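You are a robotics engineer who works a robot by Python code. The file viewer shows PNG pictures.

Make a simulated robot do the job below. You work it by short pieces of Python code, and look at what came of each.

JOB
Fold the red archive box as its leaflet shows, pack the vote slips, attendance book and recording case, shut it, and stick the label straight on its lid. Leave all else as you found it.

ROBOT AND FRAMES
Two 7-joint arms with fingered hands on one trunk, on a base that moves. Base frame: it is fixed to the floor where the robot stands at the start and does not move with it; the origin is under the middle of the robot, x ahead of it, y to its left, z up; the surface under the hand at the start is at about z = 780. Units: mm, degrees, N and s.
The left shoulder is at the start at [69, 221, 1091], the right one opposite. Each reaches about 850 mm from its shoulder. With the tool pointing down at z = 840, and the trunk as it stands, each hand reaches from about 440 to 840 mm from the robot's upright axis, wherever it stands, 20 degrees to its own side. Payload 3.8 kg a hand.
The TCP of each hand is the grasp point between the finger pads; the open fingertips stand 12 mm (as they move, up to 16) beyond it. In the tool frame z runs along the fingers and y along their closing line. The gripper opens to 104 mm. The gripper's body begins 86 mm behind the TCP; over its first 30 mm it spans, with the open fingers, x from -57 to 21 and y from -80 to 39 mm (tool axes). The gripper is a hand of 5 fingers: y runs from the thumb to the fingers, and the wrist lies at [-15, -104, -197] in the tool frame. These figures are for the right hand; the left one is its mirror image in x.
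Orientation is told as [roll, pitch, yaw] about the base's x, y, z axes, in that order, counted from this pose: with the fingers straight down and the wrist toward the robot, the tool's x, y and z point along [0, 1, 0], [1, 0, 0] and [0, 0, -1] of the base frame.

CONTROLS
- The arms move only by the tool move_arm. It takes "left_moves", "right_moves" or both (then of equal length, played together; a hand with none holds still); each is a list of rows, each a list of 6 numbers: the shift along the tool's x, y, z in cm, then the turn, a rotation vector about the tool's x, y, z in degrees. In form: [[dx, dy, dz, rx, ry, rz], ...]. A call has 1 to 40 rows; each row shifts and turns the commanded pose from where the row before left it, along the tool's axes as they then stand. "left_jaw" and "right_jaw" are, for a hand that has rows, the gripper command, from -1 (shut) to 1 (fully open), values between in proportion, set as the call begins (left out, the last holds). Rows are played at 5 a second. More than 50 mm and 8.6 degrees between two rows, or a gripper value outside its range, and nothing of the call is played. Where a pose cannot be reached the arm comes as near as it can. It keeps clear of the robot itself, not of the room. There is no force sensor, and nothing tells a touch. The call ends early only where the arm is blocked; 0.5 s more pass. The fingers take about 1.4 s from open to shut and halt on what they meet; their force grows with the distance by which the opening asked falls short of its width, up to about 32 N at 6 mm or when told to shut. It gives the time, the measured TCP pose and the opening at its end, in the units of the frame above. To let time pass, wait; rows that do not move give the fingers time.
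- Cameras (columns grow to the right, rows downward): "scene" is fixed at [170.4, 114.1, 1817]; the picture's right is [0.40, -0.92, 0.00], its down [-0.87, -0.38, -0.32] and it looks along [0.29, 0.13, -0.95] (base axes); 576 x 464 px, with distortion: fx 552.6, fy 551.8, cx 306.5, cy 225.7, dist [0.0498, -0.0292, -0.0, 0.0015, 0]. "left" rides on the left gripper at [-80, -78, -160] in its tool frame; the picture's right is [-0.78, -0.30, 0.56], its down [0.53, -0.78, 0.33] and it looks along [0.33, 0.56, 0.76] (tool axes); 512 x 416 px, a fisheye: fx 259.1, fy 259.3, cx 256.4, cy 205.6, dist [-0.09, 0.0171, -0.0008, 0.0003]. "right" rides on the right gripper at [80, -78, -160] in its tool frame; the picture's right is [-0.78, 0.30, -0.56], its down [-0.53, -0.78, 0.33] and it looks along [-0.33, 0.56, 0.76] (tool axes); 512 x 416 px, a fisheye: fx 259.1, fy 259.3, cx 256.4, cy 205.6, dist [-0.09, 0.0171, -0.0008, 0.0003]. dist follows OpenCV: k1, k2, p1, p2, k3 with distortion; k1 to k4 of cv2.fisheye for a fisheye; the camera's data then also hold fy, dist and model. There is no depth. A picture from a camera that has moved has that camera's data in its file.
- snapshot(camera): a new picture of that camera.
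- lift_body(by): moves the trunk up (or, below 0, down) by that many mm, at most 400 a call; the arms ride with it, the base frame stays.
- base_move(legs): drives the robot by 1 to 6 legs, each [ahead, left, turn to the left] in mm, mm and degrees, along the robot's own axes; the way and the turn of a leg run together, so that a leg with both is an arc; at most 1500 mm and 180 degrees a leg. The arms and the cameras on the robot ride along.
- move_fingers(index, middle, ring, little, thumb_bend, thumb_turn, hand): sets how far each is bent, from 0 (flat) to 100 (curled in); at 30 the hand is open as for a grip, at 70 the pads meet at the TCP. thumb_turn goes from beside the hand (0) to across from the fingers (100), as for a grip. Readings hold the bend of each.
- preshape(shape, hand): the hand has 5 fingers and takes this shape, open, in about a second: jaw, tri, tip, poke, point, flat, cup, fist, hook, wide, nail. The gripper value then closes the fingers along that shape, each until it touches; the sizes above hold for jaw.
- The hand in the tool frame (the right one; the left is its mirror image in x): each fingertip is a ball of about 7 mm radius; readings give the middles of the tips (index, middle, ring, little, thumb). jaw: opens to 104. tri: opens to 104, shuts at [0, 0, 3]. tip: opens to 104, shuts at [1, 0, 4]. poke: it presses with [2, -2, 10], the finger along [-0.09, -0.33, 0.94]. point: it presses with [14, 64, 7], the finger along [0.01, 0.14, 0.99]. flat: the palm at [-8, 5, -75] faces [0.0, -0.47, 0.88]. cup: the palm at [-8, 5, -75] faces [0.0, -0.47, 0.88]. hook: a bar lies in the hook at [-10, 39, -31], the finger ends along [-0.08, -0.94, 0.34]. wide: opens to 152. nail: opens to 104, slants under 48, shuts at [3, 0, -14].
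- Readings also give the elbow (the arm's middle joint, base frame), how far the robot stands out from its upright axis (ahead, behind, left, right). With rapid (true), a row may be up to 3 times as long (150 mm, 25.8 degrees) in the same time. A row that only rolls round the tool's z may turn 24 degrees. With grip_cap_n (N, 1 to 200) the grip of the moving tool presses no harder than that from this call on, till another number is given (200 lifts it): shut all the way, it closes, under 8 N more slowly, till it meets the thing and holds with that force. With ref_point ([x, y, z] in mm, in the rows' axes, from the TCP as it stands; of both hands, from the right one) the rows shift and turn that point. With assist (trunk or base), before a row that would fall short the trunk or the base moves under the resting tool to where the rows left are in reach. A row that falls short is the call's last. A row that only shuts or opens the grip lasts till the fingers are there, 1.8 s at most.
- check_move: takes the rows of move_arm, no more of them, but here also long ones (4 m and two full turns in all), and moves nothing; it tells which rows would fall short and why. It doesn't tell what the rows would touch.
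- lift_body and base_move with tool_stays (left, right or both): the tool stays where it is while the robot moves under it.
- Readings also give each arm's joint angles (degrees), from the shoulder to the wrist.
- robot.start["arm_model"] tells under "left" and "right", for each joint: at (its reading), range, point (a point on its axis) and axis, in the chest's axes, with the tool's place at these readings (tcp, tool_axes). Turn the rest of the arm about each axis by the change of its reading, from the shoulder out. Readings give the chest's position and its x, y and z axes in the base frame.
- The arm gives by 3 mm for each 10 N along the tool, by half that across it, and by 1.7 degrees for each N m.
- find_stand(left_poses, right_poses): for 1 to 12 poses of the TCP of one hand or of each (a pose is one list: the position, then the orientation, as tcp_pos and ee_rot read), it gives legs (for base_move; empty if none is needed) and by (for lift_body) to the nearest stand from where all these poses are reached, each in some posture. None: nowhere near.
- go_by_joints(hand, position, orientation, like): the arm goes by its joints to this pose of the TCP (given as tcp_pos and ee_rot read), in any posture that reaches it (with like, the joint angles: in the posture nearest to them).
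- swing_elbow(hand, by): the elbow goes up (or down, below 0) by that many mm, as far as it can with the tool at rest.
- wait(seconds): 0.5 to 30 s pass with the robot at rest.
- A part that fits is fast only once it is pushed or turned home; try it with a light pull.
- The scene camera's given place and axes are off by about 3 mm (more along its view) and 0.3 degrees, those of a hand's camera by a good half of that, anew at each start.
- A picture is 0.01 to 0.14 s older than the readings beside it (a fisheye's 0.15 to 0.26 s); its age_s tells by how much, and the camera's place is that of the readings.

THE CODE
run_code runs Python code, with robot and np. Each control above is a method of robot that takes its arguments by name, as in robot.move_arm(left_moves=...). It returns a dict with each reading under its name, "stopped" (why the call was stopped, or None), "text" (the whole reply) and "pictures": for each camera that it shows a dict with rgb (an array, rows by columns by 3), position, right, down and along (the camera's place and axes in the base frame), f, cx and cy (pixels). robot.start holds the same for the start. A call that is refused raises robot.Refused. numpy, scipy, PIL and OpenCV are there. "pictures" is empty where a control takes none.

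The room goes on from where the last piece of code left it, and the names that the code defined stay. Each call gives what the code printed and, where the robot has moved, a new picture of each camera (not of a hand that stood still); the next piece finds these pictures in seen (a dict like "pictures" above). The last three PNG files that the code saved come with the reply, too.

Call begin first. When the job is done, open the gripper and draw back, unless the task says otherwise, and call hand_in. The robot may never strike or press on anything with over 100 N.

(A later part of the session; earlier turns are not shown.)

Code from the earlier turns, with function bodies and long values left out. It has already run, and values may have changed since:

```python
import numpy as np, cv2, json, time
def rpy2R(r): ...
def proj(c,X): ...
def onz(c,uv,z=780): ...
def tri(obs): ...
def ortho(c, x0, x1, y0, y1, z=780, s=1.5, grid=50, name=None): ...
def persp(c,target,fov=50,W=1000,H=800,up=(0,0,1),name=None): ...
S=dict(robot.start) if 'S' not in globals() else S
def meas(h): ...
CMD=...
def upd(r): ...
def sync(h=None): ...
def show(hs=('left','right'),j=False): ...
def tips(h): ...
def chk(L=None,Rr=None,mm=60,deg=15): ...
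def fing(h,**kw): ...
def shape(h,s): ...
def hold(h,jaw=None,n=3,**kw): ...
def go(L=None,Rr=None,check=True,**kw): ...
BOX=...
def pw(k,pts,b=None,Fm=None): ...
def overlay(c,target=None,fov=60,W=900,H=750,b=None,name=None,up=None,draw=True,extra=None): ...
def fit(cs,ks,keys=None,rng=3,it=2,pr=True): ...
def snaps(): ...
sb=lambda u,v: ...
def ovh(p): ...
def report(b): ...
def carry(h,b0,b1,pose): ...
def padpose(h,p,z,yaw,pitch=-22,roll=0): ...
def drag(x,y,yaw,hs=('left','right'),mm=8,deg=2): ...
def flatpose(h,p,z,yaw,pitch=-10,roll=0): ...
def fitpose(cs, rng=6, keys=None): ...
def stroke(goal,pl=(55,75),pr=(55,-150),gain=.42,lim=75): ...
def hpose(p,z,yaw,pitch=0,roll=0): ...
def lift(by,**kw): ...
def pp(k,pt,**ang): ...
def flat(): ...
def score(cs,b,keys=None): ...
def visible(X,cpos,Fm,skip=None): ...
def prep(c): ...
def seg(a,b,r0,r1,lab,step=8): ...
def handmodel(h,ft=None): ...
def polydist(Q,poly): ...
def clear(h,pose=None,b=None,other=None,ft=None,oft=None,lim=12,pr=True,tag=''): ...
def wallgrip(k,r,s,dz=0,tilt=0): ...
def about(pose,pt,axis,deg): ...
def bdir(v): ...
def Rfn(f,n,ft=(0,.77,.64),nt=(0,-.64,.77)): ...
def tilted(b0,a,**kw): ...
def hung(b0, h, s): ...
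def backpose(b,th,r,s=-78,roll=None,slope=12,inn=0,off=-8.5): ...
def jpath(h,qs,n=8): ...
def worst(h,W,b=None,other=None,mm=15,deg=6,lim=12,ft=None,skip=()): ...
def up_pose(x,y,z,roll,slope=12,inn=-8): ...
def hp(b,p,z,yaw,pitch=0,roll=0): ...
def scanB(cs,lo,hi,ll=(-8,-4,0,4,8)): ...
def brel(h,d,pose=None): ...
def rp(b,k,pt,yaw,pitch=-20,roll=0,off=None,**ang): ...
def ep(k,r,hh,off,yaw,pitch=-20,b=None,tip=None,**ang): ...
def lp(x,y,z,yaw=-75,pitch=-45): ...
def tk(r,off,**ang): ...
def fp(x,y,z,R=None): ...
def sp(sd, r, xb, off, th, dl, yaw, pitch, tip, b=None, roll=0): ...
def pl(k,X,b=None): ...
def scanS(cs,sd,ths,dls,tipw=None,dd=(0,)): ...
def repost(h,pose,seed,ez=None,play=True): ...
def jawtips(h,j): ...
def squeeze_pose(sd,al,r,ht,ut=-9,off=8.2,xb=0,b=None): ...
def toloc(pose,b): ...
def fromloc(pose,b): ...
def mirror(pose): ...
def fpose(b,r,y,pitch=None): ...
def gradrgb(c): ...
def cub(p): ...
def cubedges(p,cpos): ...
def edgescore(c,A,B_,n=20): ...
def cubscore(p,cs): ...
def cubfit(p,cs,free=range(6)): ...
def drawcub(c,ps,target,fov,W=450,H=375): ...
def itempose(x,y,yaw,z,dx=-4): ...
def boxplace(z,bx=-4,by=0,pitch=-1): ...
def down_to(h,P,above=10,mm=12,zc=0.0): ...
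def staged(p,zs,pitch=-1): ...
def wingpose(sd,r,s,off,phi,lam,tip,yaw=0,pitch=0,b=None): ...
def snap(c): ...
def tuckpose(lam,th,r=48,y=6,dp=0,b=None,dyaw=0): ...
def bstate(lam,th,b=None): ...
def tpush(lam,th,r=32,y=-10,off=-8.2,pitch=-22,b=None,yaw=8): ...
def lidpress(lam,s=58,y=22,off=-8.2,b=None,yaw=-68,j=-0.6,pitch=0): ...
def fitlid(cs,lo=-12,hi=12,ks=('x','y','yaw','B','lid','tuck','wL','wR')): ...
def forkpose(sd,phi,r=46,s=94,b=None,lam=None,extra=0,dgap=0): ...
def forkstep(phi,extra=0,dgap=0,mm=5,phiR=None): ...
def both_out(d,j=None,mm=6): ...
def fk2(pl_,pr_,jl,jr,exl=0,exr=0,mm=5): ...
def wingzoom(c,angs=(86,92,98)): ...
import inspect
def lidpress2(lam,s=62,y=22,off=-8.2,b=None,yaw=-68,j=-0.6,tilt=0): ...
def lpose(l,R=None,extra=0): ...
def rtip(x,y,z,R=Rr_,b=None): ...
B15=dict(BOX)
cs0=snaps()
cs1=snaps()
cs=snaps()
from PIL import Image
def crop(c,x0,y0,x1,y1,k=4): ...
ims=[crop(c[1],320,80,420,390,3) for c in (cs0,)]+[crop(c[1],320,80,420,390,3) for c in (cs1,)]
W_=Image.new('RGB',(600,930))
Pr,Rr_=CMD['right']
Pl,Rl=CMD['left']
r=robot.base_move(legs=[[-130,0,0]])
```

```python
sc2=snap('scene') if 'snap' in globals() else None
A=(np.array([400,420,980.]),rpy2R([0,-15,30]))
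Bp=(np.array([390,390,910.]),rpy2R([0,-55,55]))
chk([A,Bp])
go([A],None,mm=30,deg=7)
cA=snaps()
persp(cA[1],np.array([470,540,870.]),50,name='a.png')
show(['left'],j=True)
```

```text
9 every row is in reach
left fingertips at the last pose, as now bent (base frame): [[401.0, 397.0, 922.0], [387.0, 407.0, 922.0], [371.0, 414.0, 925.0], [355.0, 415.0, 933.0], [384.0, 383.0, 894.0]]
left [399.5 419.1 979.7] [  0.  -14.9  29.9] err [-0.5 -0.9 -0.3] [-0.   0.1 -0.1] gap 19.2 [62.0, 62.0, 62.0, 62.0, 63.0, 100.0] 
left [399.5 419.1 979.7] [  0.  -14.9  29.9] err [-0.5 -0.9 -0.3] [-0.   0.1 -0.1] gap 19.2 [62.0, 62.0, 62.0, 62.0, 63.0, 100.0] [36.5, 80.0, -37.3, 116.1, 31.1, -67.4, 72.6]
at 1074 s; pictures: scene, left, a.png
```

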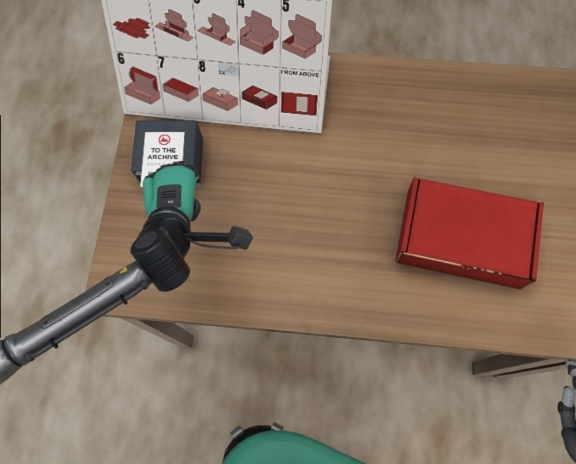

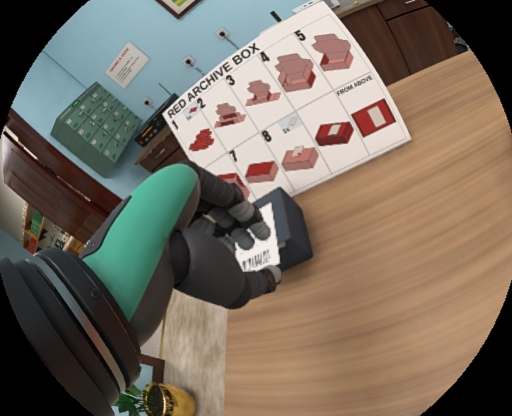

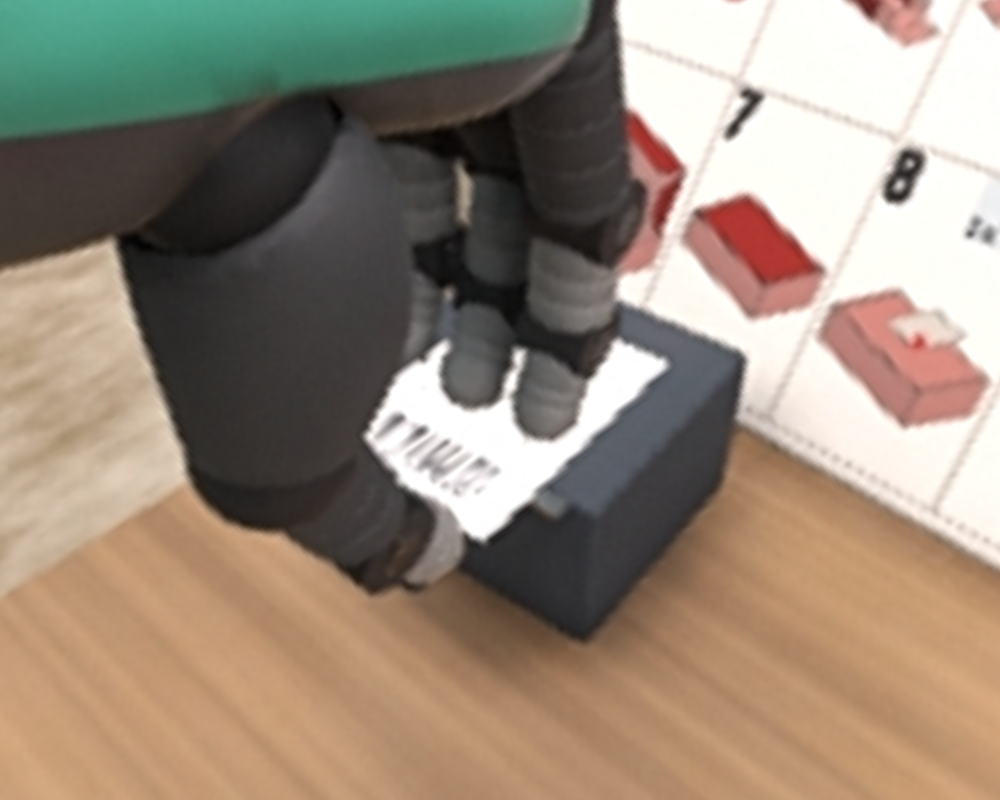

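```python
A2=(np.array([440,430,960.]),rpy2R([0,-45,35]))
go([A2],None,mm=30,deg=7)
cA2=snaps()
Bp=(np.array([385,400,925.]),rpy2R([0,-50,75]))
chk([Bp])
go([Bp],None,mm=30,deg=7)
cB=snaps()
persp(cA2[1],np.array([680,400,830.]),50,name='a.png')
persp(cB[1],np.array([470,540,870.]),45,name='b.png')
show(['left'],j=True)
```

```text
left [439.2 428.6 960.4] [  0.  -45.   34.9] err [-0.8 -1.4  0.4] [-0.   0.  -0.1] gap 19.1 [62.0, 62.0, 62.0, 62.0, 63.0, 100.0] 
3 every row is in reach
left fingertips at the last pose, as now bent (base frame): [[393.0, 412.0, 935.0], [376.0, 416.0, 935.0], [359.0, 418.0, 939.0], [344.0, 414.0, 948.0], [381.0, 391.0, 909.0]]
left [383.7 399.4 925.7] [ -0.5 -50.   75.4] err [-1.3 -0.6  0.7] [-0.1 -0.3  0. ] gap 19.1 [62.0, 62.0, 62.0, 62.0, 63.0, 100.0] 
left [383.7 399.4 925.7] [ -0.5 -50.   75.4] err [-1.3 -0.6  0.7] [-0.1 -0.3  0. ] gap 19.1 [62.0, 62.0, 62.0, 62.0, 63.0, 100.0] [34.2, 38.2, -48.3, 94.6, -39.9, -114.4, 92.9]
at 1077 s; pictures: scene, left, a.png, b.png
```

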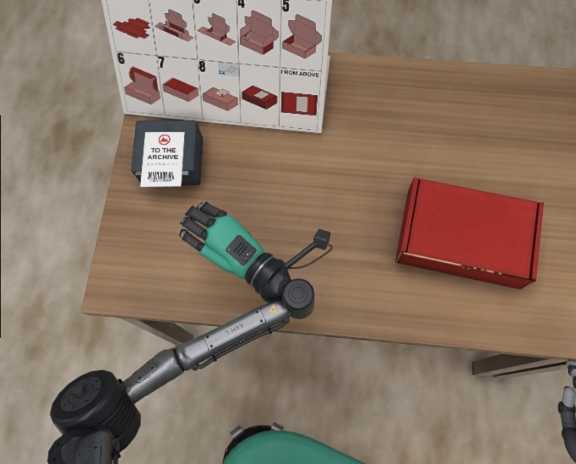

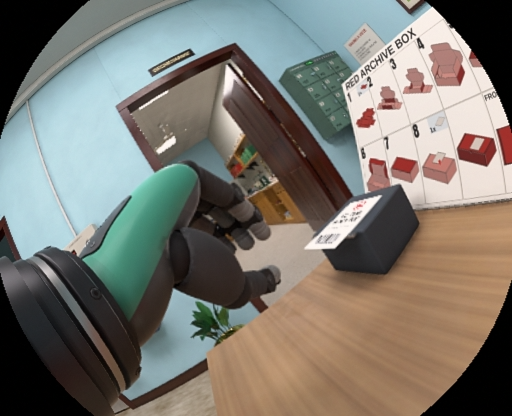

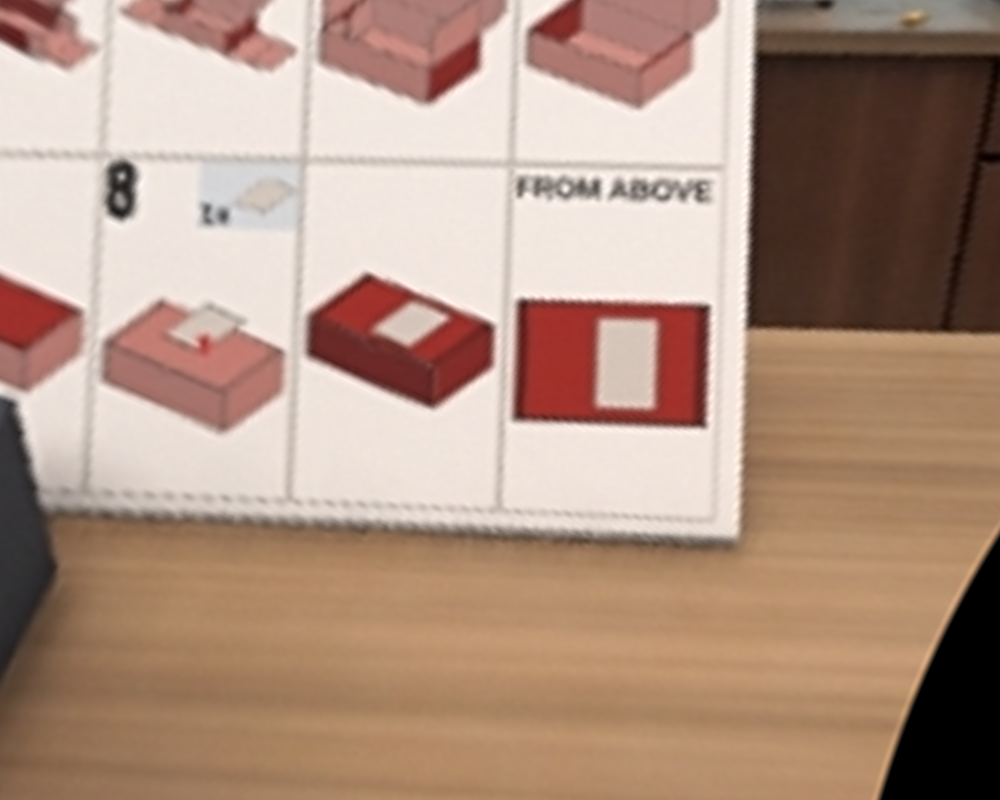

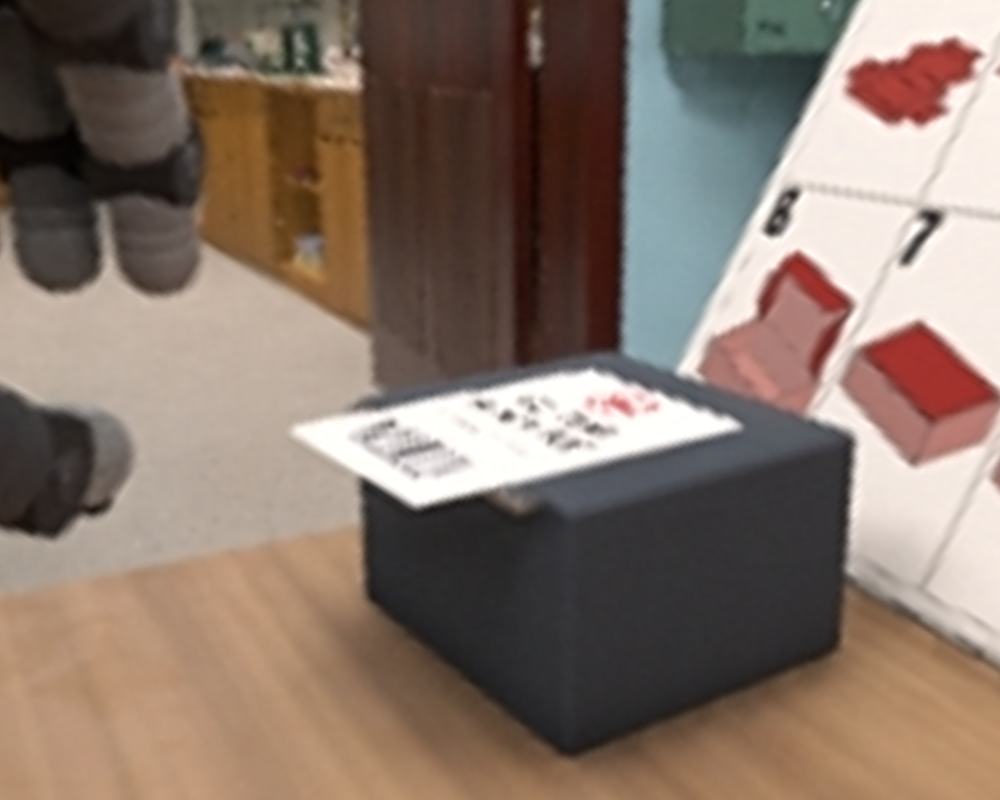

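```python
import cv2
from PIL import ImageDraw
def zoom(c,x0,y0,x1,y1,k=10,name='a.png',step=5,pts=None):
    im=Image.fromarray(c['rgb'][y0:y1,x0:x1]).resize(((x1-x0)*k,(y1-y0)*k),Image.BICUBIC); d=ImageDraw.Draw(im)
    for x in range((x0//10+1)*10,x1,10): d.line([((x-x0+.5)*k,0),((x-x0+.5)*k,8)],fill=(0,255,255)); d.text(((x-x0+.5)*k+2,8),str(x),fill=(0,255,255))
    for y in range((y0//10+1)*10,y1,10): d.line([(0,(y-y0+.5)*k),(8,(y-y0+.5)*k)],fill=(0,255,255)); d.text((10,(y-y0+.5)*k-5),str(y),fill=(0,255,255))
    if pts is not None:
        for u,v in pts: d.ellipse([(u-x0+.5)*k-1.5,(v-y0+.5)*k-1.5,(u-x0+.5)*k+1.5,(v-y0+.5)*k+1.5],fill=(255,0,255))
    im.save(name); return im
zoom(cB[0],120,110,215,200,9,'a.png'); zoom(cB[1],295,175,430,285,7,'b.png')
cc=cA2[1]; uv=proj(cc,np.array([470,540,870.])); print(uv)
Image.fromarray(cc['rgb']).resize((1024,832)).save('c.png')
```

```text
[267.2 298.5]
at 1077 s; pictures: a.png, b.png, c.png
```

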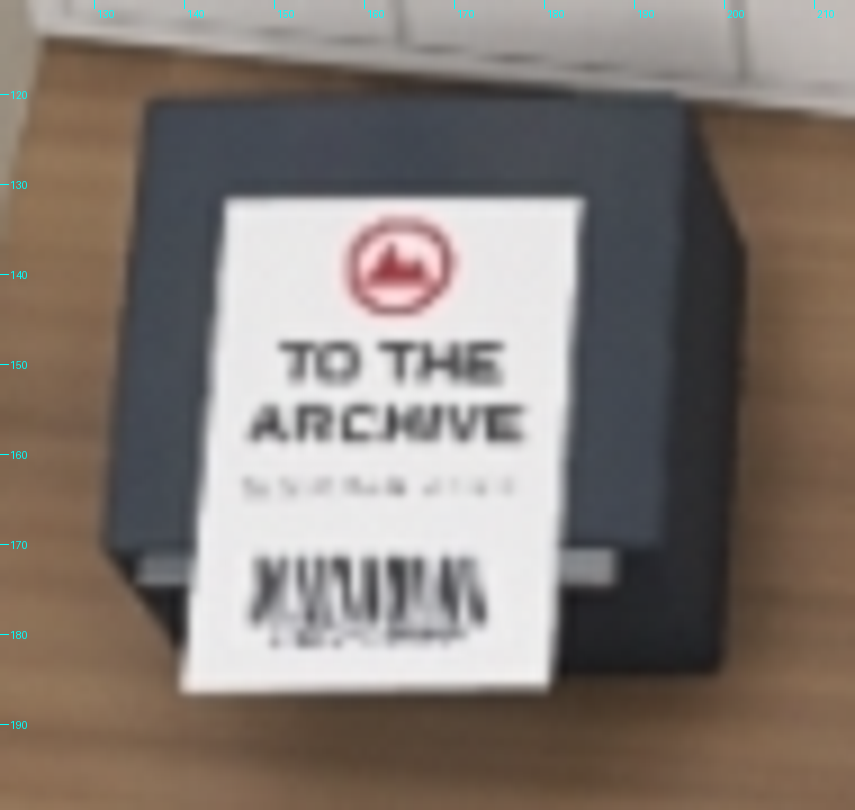

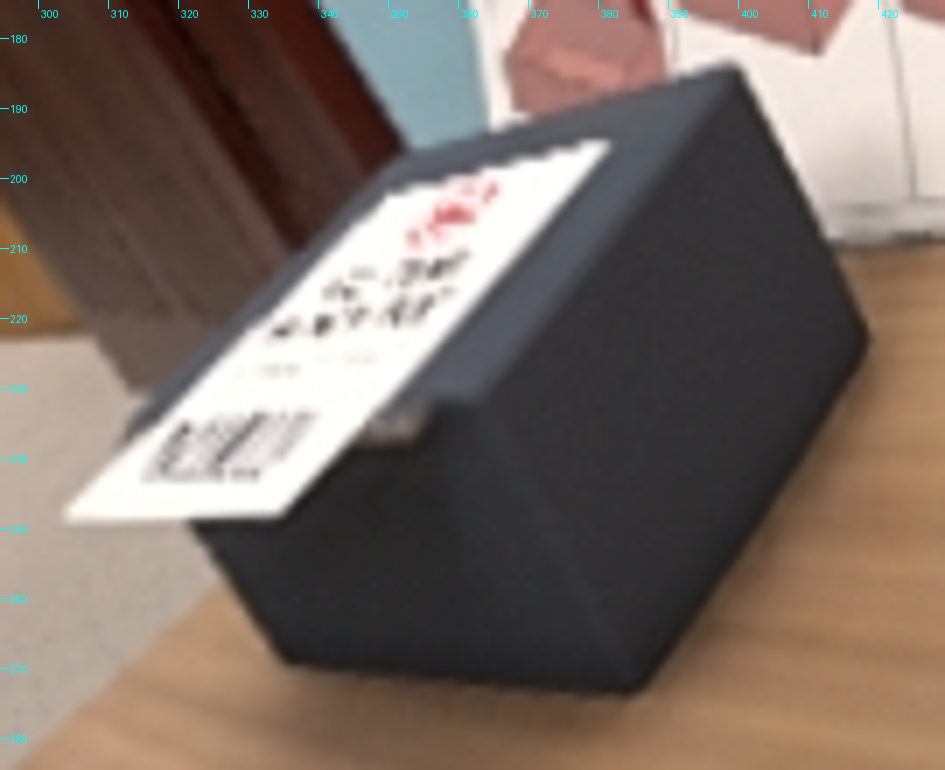

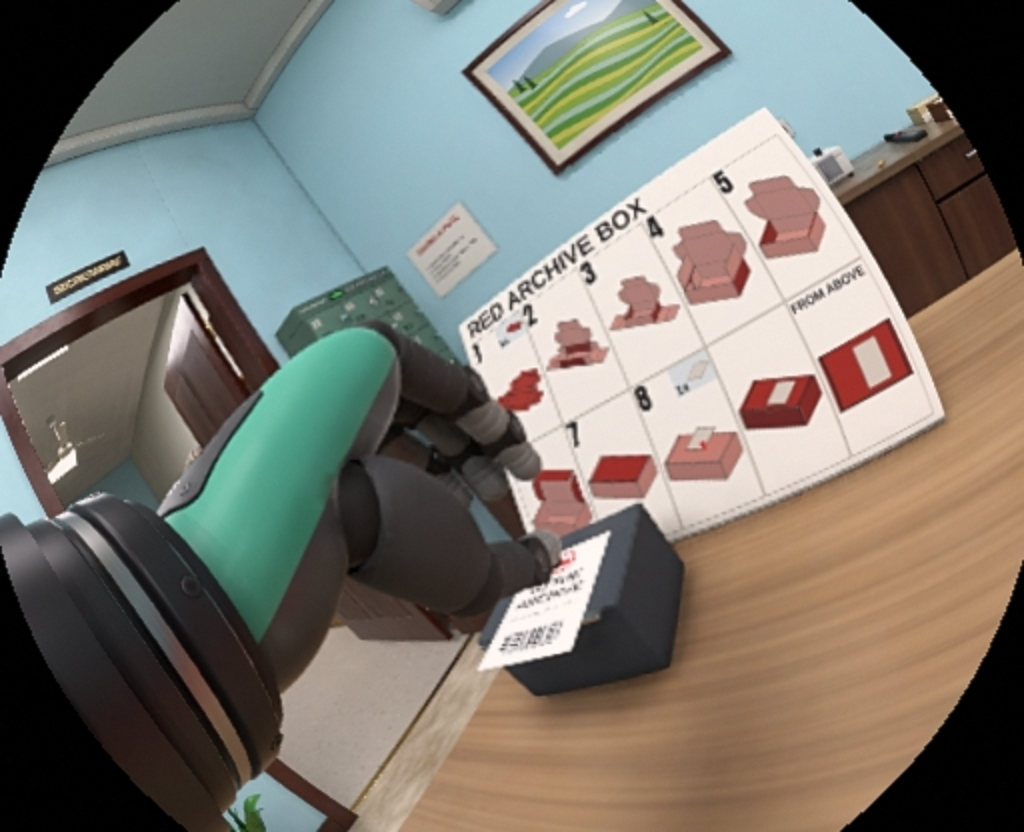

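```python
def zs(u,v): return (120+u/9-.5,110+v/9-.5)
def zb(u,v): return (295+u/7-.5,175+v/7-.5)
P_={'NL':(zs(180,692),zb(61,520),(479/2-.25,671/2-.25)),'NR':(zs(550,690),zb(284,516),(572/2-.25,651/2-.25)),'FR':(zs(584,198),zb(612,141),(610/2-.25,531/2-.25)),'FL':(zs(225,198),zb(386,194),None),
    'lipR':(zs(614,585),zb(413,438),None),'dNR':(zs(660,548),zb(478,402),None),'dNRb':(zs(722,674),zb(642,694),None)}
LC={}
for k,(a,b_,c_) in P_.items():
    obs=[(cB[0],a),(cB[1],b_)]+([(cA2[1],c_)] if c_ else [])
    r=tri(obs); print(k,r)
    LC[k]=r[0] if isinstance(r,tuple) else r
print('W',np.linalg.norm(LC['NL']-LC['NR']),np.linalg.norm(LC['FL']-LC['FR']),'L',np.linalg.norm(LC['NL']-LC['FL']),np.linalg.norm(LC['NR']-LC['FR']))
d=LC['FL']+LC['FR']-LC['NL']-LC['NR']; print(np.degrees(np.arctan2(d[1],d[0])),d/2)
```

```text
NL (array([409.4, 554.4, 858.6]), [1.4, 0.6, 1.9])
NR (array([440. , 484.7, 859.6]), [1.3, 1.5, 0.7])
FR (array([539.9, 529.3, 862.1]), [0.3, 0.6, 0.3])
FL (array([509.6, 599. , 862.7]), [0.0, 0.0])
lipR (array([465.4, 484.2, 857.4]), [0.5, 0.8])
dNR (array([476.8, 479.2, 857.5]), [0.5, 0.8])
dNRb (array([476.8, 477.8, 792.1]), [0.9, 1.4])
W 76.1361878601078 75.96023853071773 L 109.79089329558843 109.50494305195593
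24.02018152138919 [100.1  44.6   3.3]
at 1077 s; pictures: none, as the robot has not moved
```

```python
zoom(cB[1],185,335,245,385,12,'a.png'); zoom(cB[0],65,290,125,335,12,'b.png')
print(tri([(cB[0],(82.3,312.5)),(cB[1],(207.5,356.5))]))
print(tri([(cB[0],(323,132)),(cA2[1],(472,209.5)),(cA[1],(411,141))]))
print(onz(cB[0],zs(722,674),779.5),onz(cB[1],zb(642,694),779.5),onz(cA2[1],(672/2,667/2),779.5))
print(tri([(cB[1],zb(642,694)),(cA2[1],(672/2,667/2)),(cB[0],zs(722,674))]))
print(cB[1]['position'],cA2[1]['position'])
```

```text
(array([160.9, 568.4, 772.1]), [0.5, 0.5])
(array([689.2, 309.2, 779.1]), [4.4, 1.6, 4.2])
[478.8 482.2 779.5] [482.9 497.6 779.5] [484.4 487.2 779.5]
(array([477.2, 477.2, 791.8]), [1.3, 1.0, 1.1])
[420.5 214.3 966.5] [ 351.3  266.5 1017. ]
at 1077 s; pictures: a.png, b.png
```

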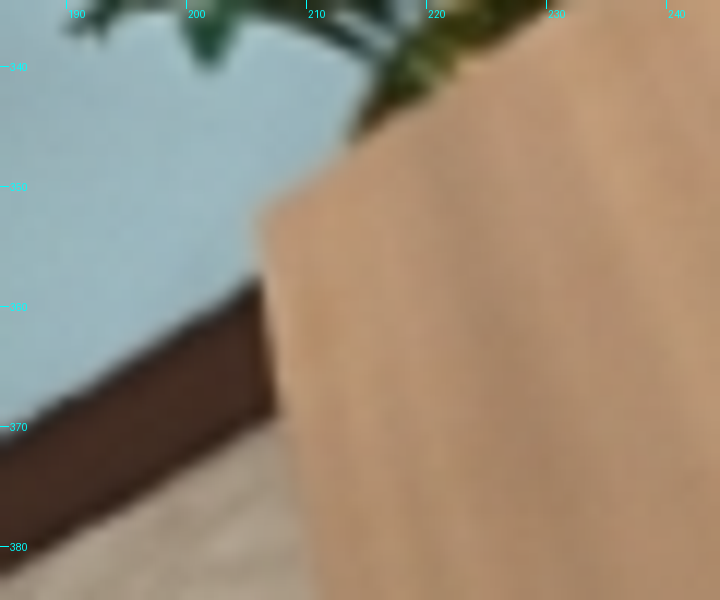

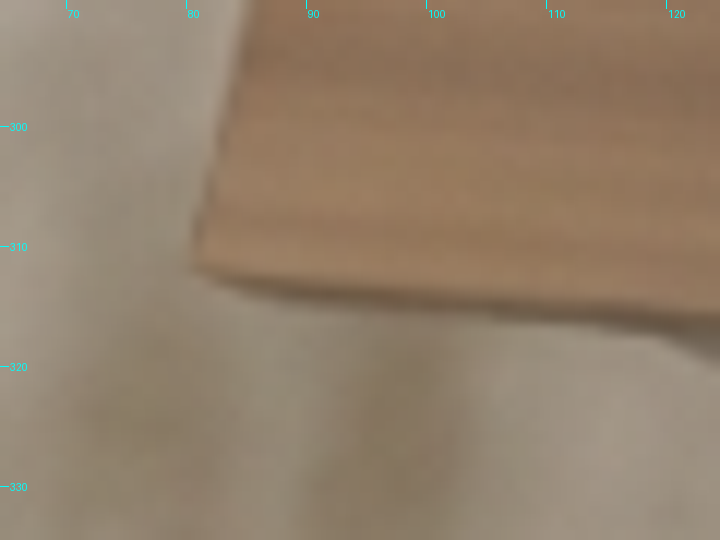

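```python
print(tri([(cB[0],(80.5,311.7)),(cB[1],(206,352.3))]))
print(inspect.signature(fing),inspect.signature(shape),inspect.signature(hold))
def ttool(h):
    p,R=meas(h); return ((tips(h)-p)@R)
go([(np.array([350,380,960.]),rpy2R([0,-55,30]))],None,mm=30,deg=7)
print(S['left_fingertips'])
TR={'f':{},'t':{}}
for bnd,tb in [(60,30),(70,30),(76,30),(82,30),(88,30),(94,30)]:
    upd(robot.move_fingers(index=bnd,middle=bnd,ring=30,little=30,thumb_bend=tb,thumb_turn=100,hand='left'))
    t=ttool('left'); TR['f'][bnd]=t[:2]; print(bnd,S['left_bend'],t[[0,1,4]].round(1).tolist())
for tb in [40,50,58,64,70,78]:
    upd(robot.move_fingers(index=40,middle=40,thumb_bend=tb,hand='left'))
    t=ttool('left'); TR['t'][tb]=t[4]; print(tb,S['left_bend'],t[[0,1,4]].round(1).tolist())
```

```text
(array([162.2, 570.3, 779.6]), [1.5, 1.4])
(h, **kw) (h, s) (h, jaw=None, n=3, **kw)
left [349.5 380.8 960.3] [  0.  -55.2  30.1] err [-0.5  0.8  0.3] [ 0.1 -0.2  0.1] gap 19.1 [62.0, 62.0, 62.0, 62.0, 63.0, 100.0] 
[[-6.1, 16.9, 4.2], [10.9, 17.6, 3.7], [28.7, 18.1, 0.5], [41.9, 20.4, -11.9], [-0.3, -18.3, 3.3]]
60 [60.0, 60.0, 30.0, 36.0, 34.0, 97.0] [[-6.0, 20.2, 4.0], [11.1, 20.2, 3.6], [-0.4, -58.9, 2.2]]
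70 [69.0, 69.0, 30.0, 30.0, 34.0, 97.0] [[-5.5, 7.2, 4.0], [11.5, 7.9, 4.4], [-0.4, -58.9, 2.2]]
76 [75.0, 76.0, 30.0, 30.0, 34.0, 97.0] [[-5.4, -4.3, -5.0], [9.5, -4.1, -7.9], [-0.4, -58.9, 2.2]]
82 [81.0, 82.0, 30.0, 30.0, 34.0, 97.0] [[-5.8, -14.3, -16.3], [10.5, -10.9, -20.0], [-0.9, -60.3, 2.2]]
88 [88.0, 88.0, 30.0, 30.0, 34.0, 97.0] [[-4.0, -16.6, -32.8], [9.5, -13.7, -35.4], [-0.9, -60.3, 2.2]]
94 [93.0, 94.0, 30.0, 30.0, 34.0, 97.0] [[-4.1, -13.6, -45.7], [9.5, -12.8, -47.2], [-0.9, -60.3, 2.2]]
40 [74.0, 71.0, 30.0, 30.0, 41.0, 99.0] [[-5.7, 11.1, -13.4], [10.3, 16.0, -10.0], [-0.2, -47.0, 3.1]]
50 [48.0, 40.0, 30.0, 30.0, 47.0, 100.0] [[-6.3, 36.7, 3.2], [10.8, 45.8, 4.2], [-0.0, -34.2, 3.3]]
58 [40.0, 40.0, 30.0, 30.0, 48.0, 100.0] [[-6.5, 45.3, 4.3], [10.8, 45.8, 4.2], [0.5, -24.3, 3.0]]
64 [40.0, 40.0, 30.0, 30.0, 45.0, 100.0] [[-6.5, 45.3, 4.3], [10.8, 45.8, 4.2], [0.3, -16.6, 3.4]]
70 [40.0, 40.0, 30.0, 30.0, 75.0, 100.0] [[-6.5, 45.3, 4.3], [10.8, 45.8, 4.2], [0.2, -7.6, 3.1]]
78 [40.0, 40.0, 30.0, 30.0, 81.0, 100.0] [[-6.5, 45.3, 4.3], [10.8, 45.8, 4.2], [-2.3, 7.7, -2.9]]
at 1091 s; pictures: scene, left
```

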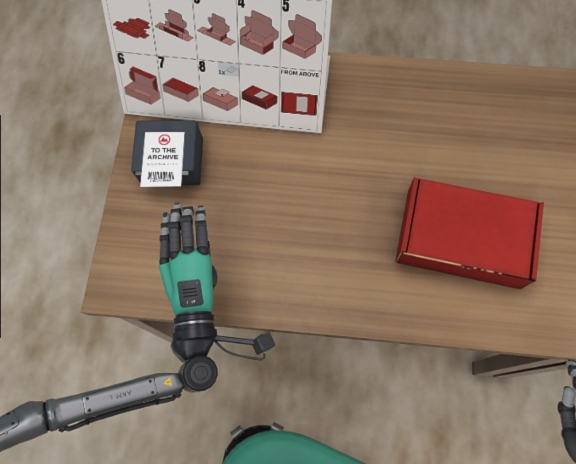

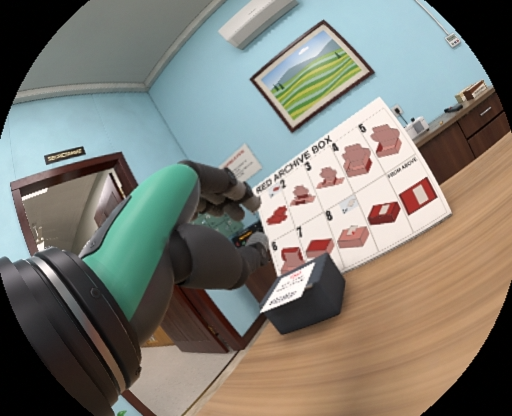

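```python
shape('left','tri')
for j in [-0.5,-1.0,-0.6]:
    hold('left',j,6); print(j,S['left_finger_gap'],S['left_bend'],S['left_fingertips'])
cT=snaps()
ul=np.array([np.cos(np.radians(24)),np.sin(np.radians(24)),0]); vl=np.array([-ul[1],ul[0],0])
NM=(LC['NL']+LC['NR'])/2; print(NM)
for p in [-62,-68,-74]:
    R=rpy2R([0,p,24]); P=NM+ul*12
    print(p,'wrist',(P+R@np.array([15,-104,-197.])).round(0),'cam',(P+R@np.array([-80,-78,-160.])).round(0))
    chk([(P-ul*50+[0,0,30],R),(P-ul*40,R),(P,R)])
    try: print(clear('left',(P,R),b=BOX))
    except Exception as e: print(e)
persp(cT[2],meas('left')[0],40,name='a.png')
```

```text
-0.5 24.6 [60.0, 60.0, 95.0, 96.0, 61.0, 100.0] [[-8.5, 20.1, 4.2], [9.4, 19.4, 3.7], [24.7, -7.3, -55.1], [35.9, -8.2, -61.9], [0.4, -21.4, 3.0]]
-1.0 0.0 [70.0, 73.0, 100.0, 100.0, 71.0, 100.0] [[-8.8, 3.0, 4.6], [8.7, -1.5, 1.6], [25.2, -5.6, -63.4], [38.0, -5.8, -68.8], [-0.7, 4.1, 0.0]]
-0.6 19.5 [62.0, 62.0, 95.0, 96.0, 63.0, 100.0] [[-9.1, 17.0, 3.4], [9.4, 16.8, 4.5], [25.4, -7.5, -55.2], [35.8, -8.9, -62.4], [0.7, -18.3, 2.8]]
[424.7 519.5 859.1]
-62 wrist [226. 448. 860.] cam [306. 379. 865.]
5 every row is in reach
left fingertips at the last pose, as now bent (base frame): [[448.0, 521.0, 872.0], [440.0, 537.0, 872.0], [376.0, 526.0, 878.0], [365.0, 533.0, 880.0], [428.0, 522.0, 842.0]]
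 l disp:middletip -5,indextip -4,index 8
{'disp': [(-5, 'middletip'), (-4, 'indextip'), (8, 'index')]}
-68 wrist [227. 448. 836.] cam [306. 379. 847.]
5 every row is in reach
left fingertips at the last pose, as now bent (base frame): [[446.0, 520.0, 873.0], [439.0, 537.0, 873.0], [374.0, 525.0, 872.0], [363.0, 532.0, 874.0], [430.0, 523.0, 841.0]]
 l table:wrist -1 | disp:middletip -4,indextip -3,index 9
{'table': [(-1, 'wrist')], 'disp': [(-4, 'middletip'), (-3, 'indextip'), (9, 'index')]}
-74 wrist [230. 449. 813.] cam [308. 380. 828.]
5 every row is in reach
left fingertips at the last pose, as now bent (base frame): [[445.0, 520.0, 874.0], [438.0, 536.0, 874.0], [373.0, 525.0, 866.0], [362.0, 532.0, 867.0], [432.0, 524.0, 841.0]]
 l table:wrist -24 | disp:middletip -3,indextip -2,index 11
{'table': [(-24, 'wrist')], 'disp': [(-3, 'middletip'), (-2, 'indextip'), (11, 'index')]}
at 1103 s; pictures: scene, left, a.png
```

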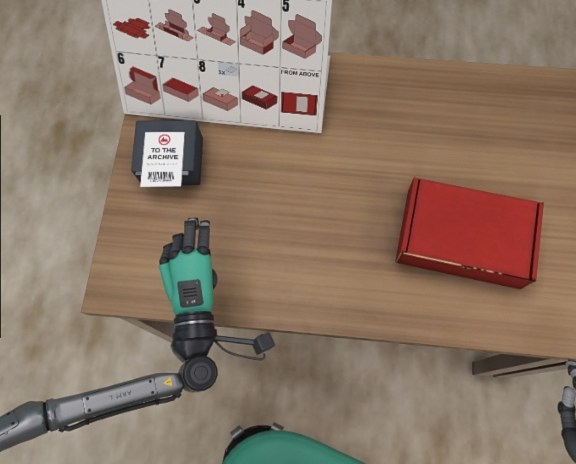

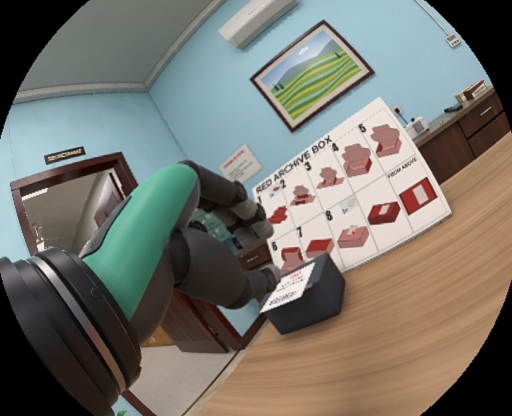

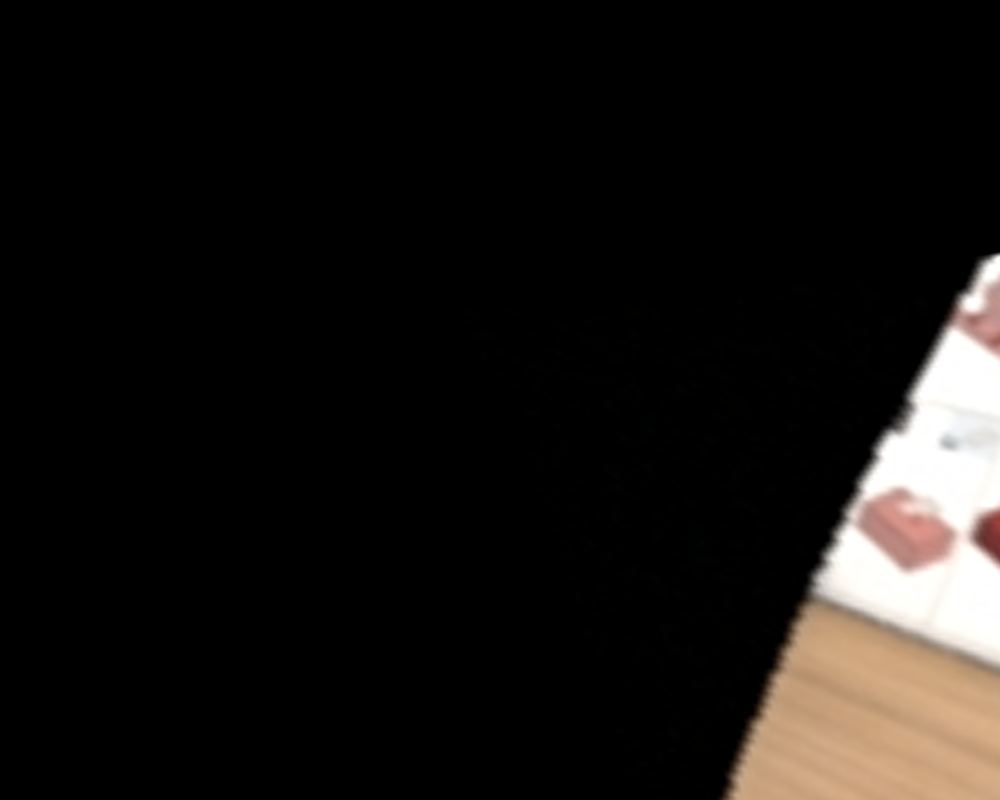

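```python
Rg=rpy2R([0,-64,24]); Pg=NM+ul*12+[0,0,1.8]
print(Pg)
go([(Pg-ul*70+[0,0,40],Rg),(Pg-ul*45+[0,0,4],Rg)],None,mm=14,deg=4,lj=-0.5)
cC=snaps()
show(['left'],j=True)
LAB=np.array([LC[k] for k in ('NL','NR','FR','FL')])
def edgepts(Q,n=25):
    return np.concatenate([Q[i]+np.linspace(0,1,n)[:,None]*(Q[(i+1)%4]-Q[i]) for i in range(4)])
uv=np.array([proj(cC[1],X) for X in edgepts(LAB)]); tp=np.array([proj(cC[1],X) for X in tips('left')[[0,1,4]]])
print(uv[::25],tp)
zoom(cC[1],230,170,370,310,7,'a.png',pts=np.vstack([uv,tp]))
zoom(cC[0],120,110,240,260,6,'b.png')
```

```text
[435.6 524.4 860.9]
left [393.5 508.4 866.4] [ -0.4 -63.9  24.6] err [-1.   2.3  1.5] [-0.2  0.   0.2] gap 23.9 [60.0, 60.0, 95.0, 96.0, 61.0, 100.0] 
left [393.5 508.4 866.4] [ -0.4 -63.9  24.6] err [-1.   2.3  1.5] [-0.2  0.   0.2] gap 23.9 [60.0, 60.0, 95.0, 96.0, 61.0, 100.0] [6.5, 67.0, -42.2, 88.7, -70.5, -62.2, 143.3]
[[244.2 269.3]
 [314.2 227.5]
 [327.1 214.4]
 [277.6 243.9]] [[260.6 226.4]
 [243.2 237. ]
 [266.3 277.9]]
at 1107 s; pictures: scene, left, a.png, b.png
```

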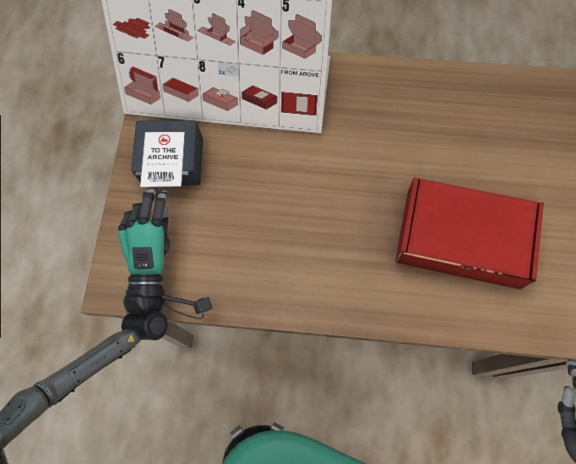

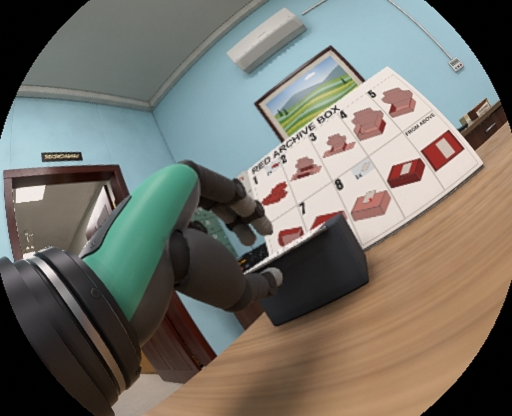

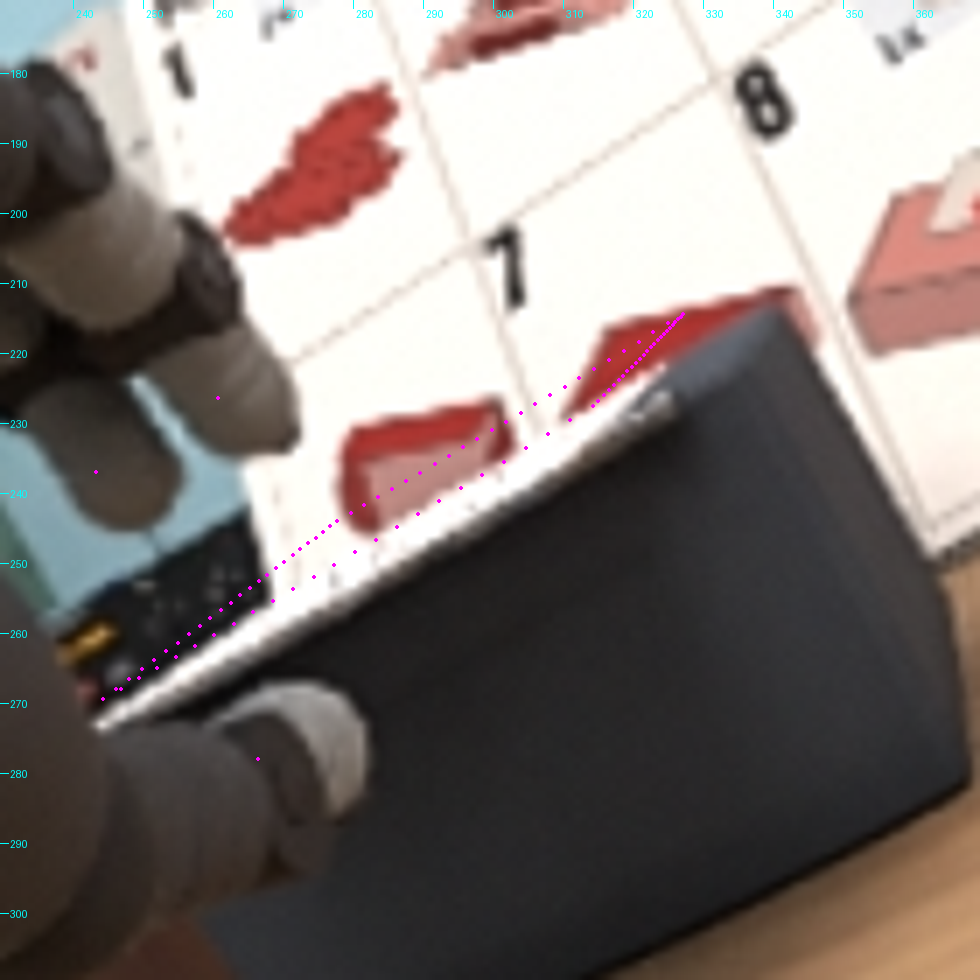

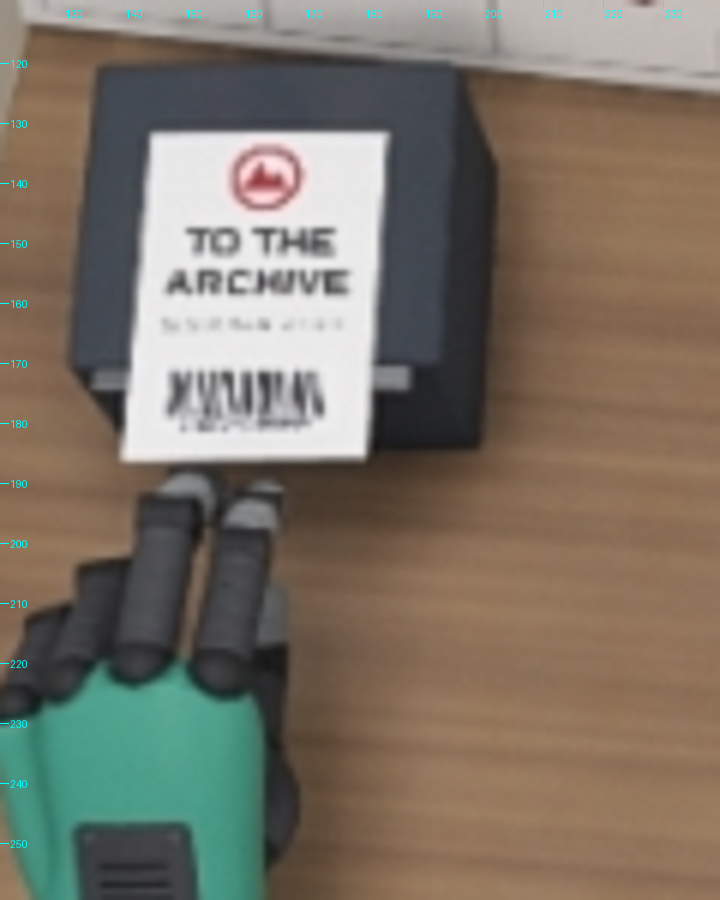

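```python
Pg=NM+ul*12.5+vl*(-1.5); Pg[2]=856.8
go([(Pg-ul*40,Rg),(Pg-ul*22,Rg)],None,mm=5,deg=4)
cD0=snaps()
go([(Pg,Rg)],None,mm=4,deg=4)
cD=snaps()
show(['left'],j=True)
LAB2=LAB.copy(); LAB2[:,2]=856
for c,nm in ((cD0,'a.png'),(cD,'b.png')):
    uv=np.array([proj(c[1],X) for X in edgepts(LAB2)])
    zoom(c[1],220,170,360,310,7,nm,pts=uv)
zoom(cD[0],120,110,240,260,6,'c.png')
print([(round(float((t-NM)@ul),1),round(float((t-NM)@vl),1),round(float(t[2]),1)) for t in tips('left')])
```

```text
left [414.8 513.8 858.6] [ -0.5 -63.9  24.6] err [-1.8 -0.5  1.8] [-0.2  0.   0.2] gap 23.9 [60.0, 60.0, 95.0, 96.0, 61.0, 100.0] 
left [434.7 523.3 857.1] [ -0.6 -63.8  24.7] err [-2.   0.   0.3] [-0.3  0.1  0.2] gap 23.9 [60.0, 60.0, 95.0, 96.0, 61.0, 100.0] 
left [434.7 523.3 857.1] [ -0.6 -63.8  24.7] err [-2.   0.   0.3] [-0.3  0.1  0.2] gap 23.9 [60.0, 60.0, 95.0, 96.0, 61.0, 100.0] [15.7, 60.4, -44.5, 76.9, -74.5, -55.5, 146.1]
[(23.0, -9.3, 873.1), (23.0, 8.5, 873.4), (-42.2, 24.7, 874.6), (-49.3, 35.1, 876.5), (3.7, -0.5, 837.2)]
at 1110 s; pictures: scene, left, a.png, b.png, c.png
```

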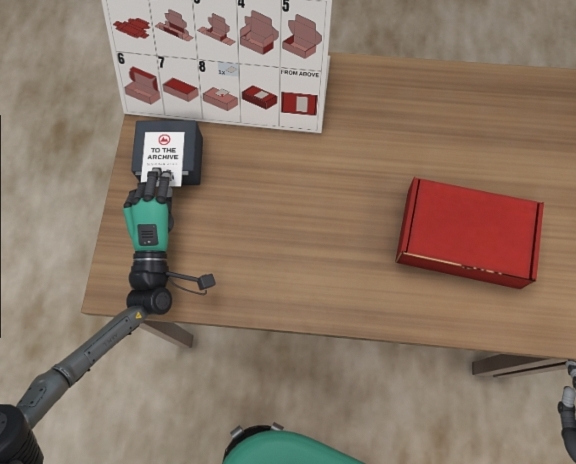

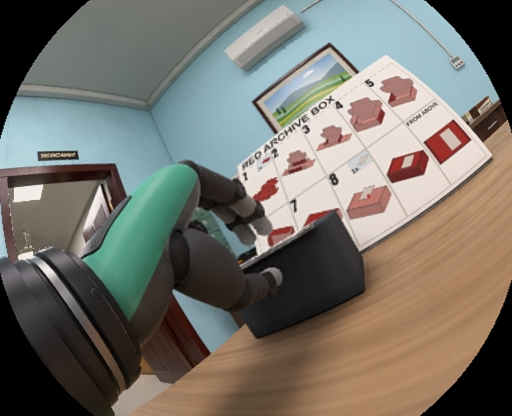

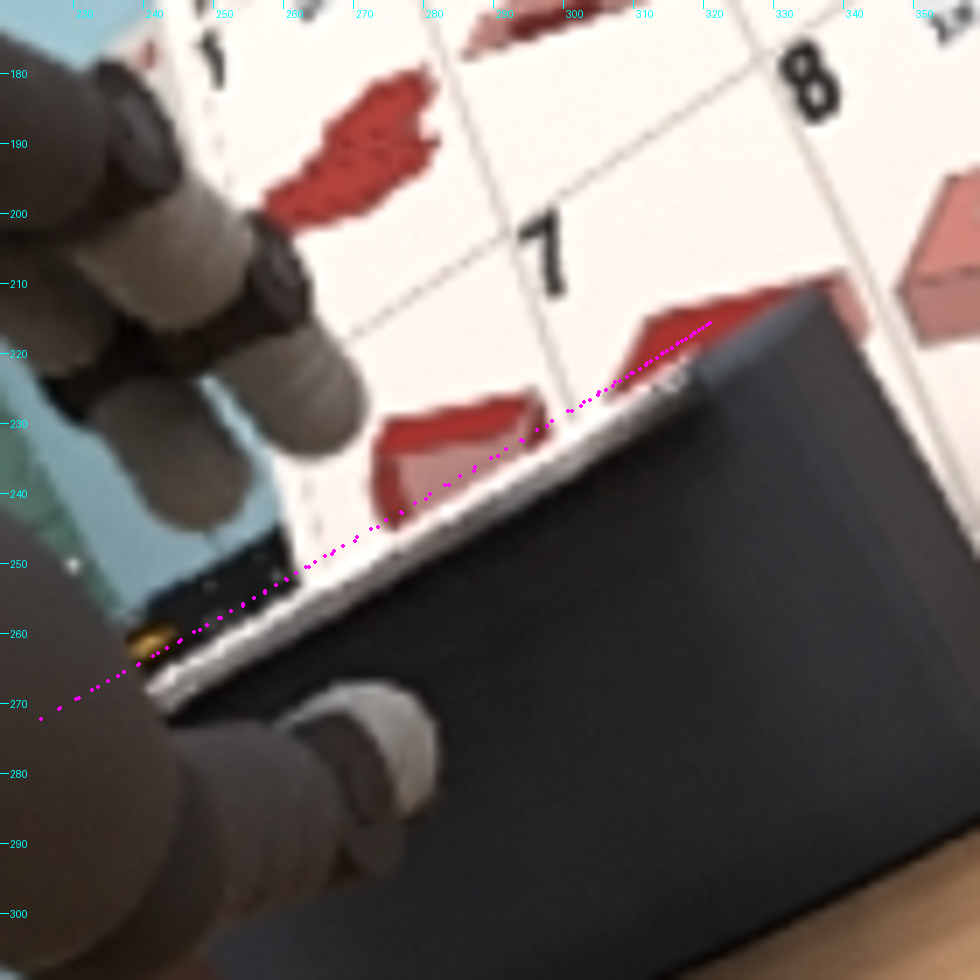

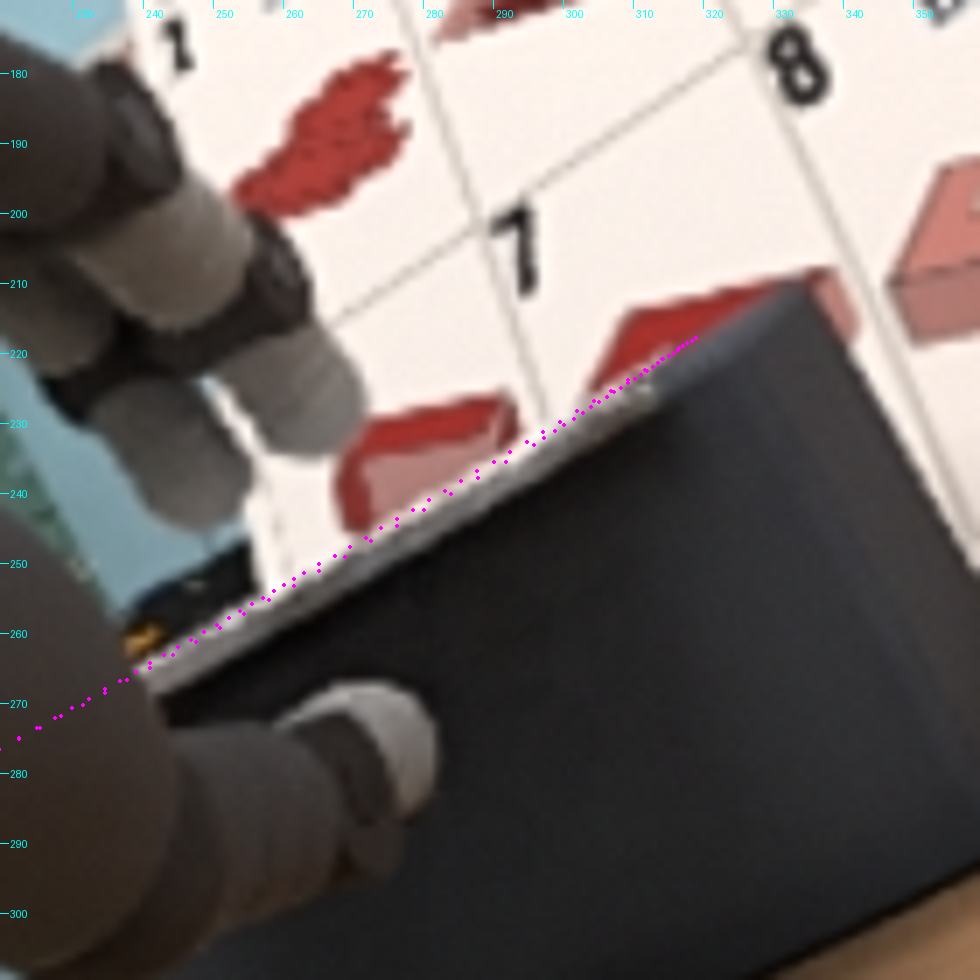

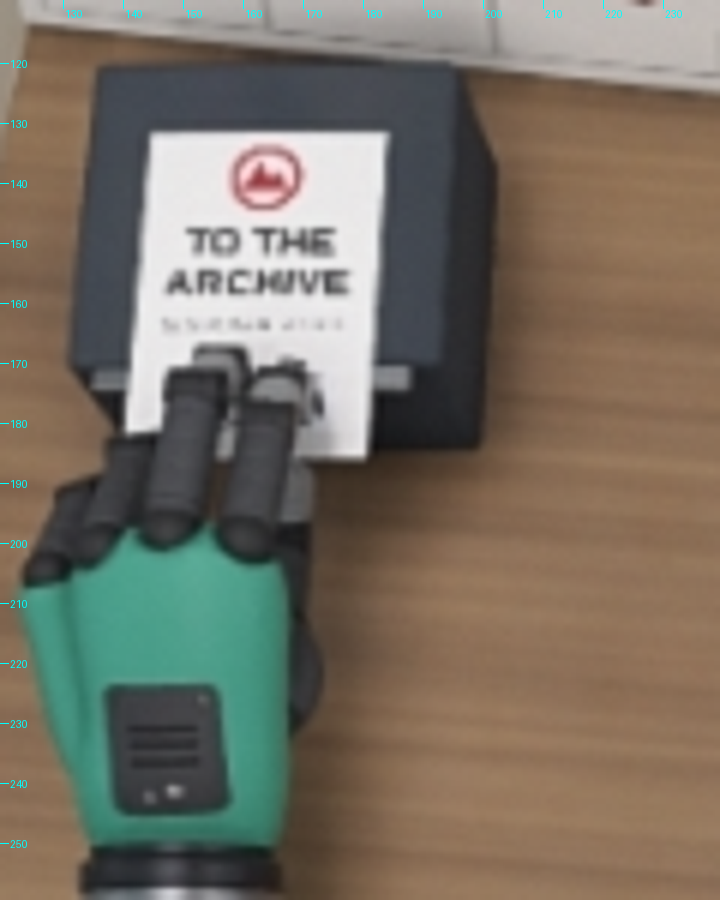

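```python
Pg=Pg+ul*4
go([(Pg,Rg)],None,mm=4,deg=4)
hold('left',-1.0,10,grip_cap_n=8)
print(S['left_finger_gap'],S['left_bend'],S['left_fingertips'])
print([(round(float((t-NM)@ul),1),round(float((t-NM)@vl),1),round(float(t[2]),1)) for t in tips('left')])
cE=snaps()
zoom(cE[1],220,170,360,310,7,'a.png'); zoom(cE[0],120,110,240,260,6,'b.png')
show(['left'])
```

```text
left [438.9 524.8 857.7] [ -0.5 -63.8  24.6] err [-1.5 -0.1  0.9] [-0.3  0.1  0.2] gap 23.9 [60.0, 60.0, 95.0, 96.0, 61.0, 100.0] 
1.2 [70.0, 70.0, 100.0, 100.0, 71.0, 100.0] [[-8.3, 6.7, 3.0], [8.7, 6.6, 3.0], [25.3, -5.5, -65.5], [37.1, -6.4, -70.1], [0.0, -6.6, 3.4]]
[(21.2, -9.4, 862.7), (21.1, 7.6, 862.6), (-45.8, 24.1, 881.8), (-50.4, 35.9, 882.9), (15.6, -1.2, 850.6)]
left [439.3 524.8 858. ] [ -0.5 -63.9  24.6] err [-1.1 -0.1  1.2] [-0.2  0.   0.2] gap 1.2 [70.0, 70.0, 100.0, 100.0, 71.0, 100.0]
at 1113 s; pictures: scene, left, a.png, b.png
```

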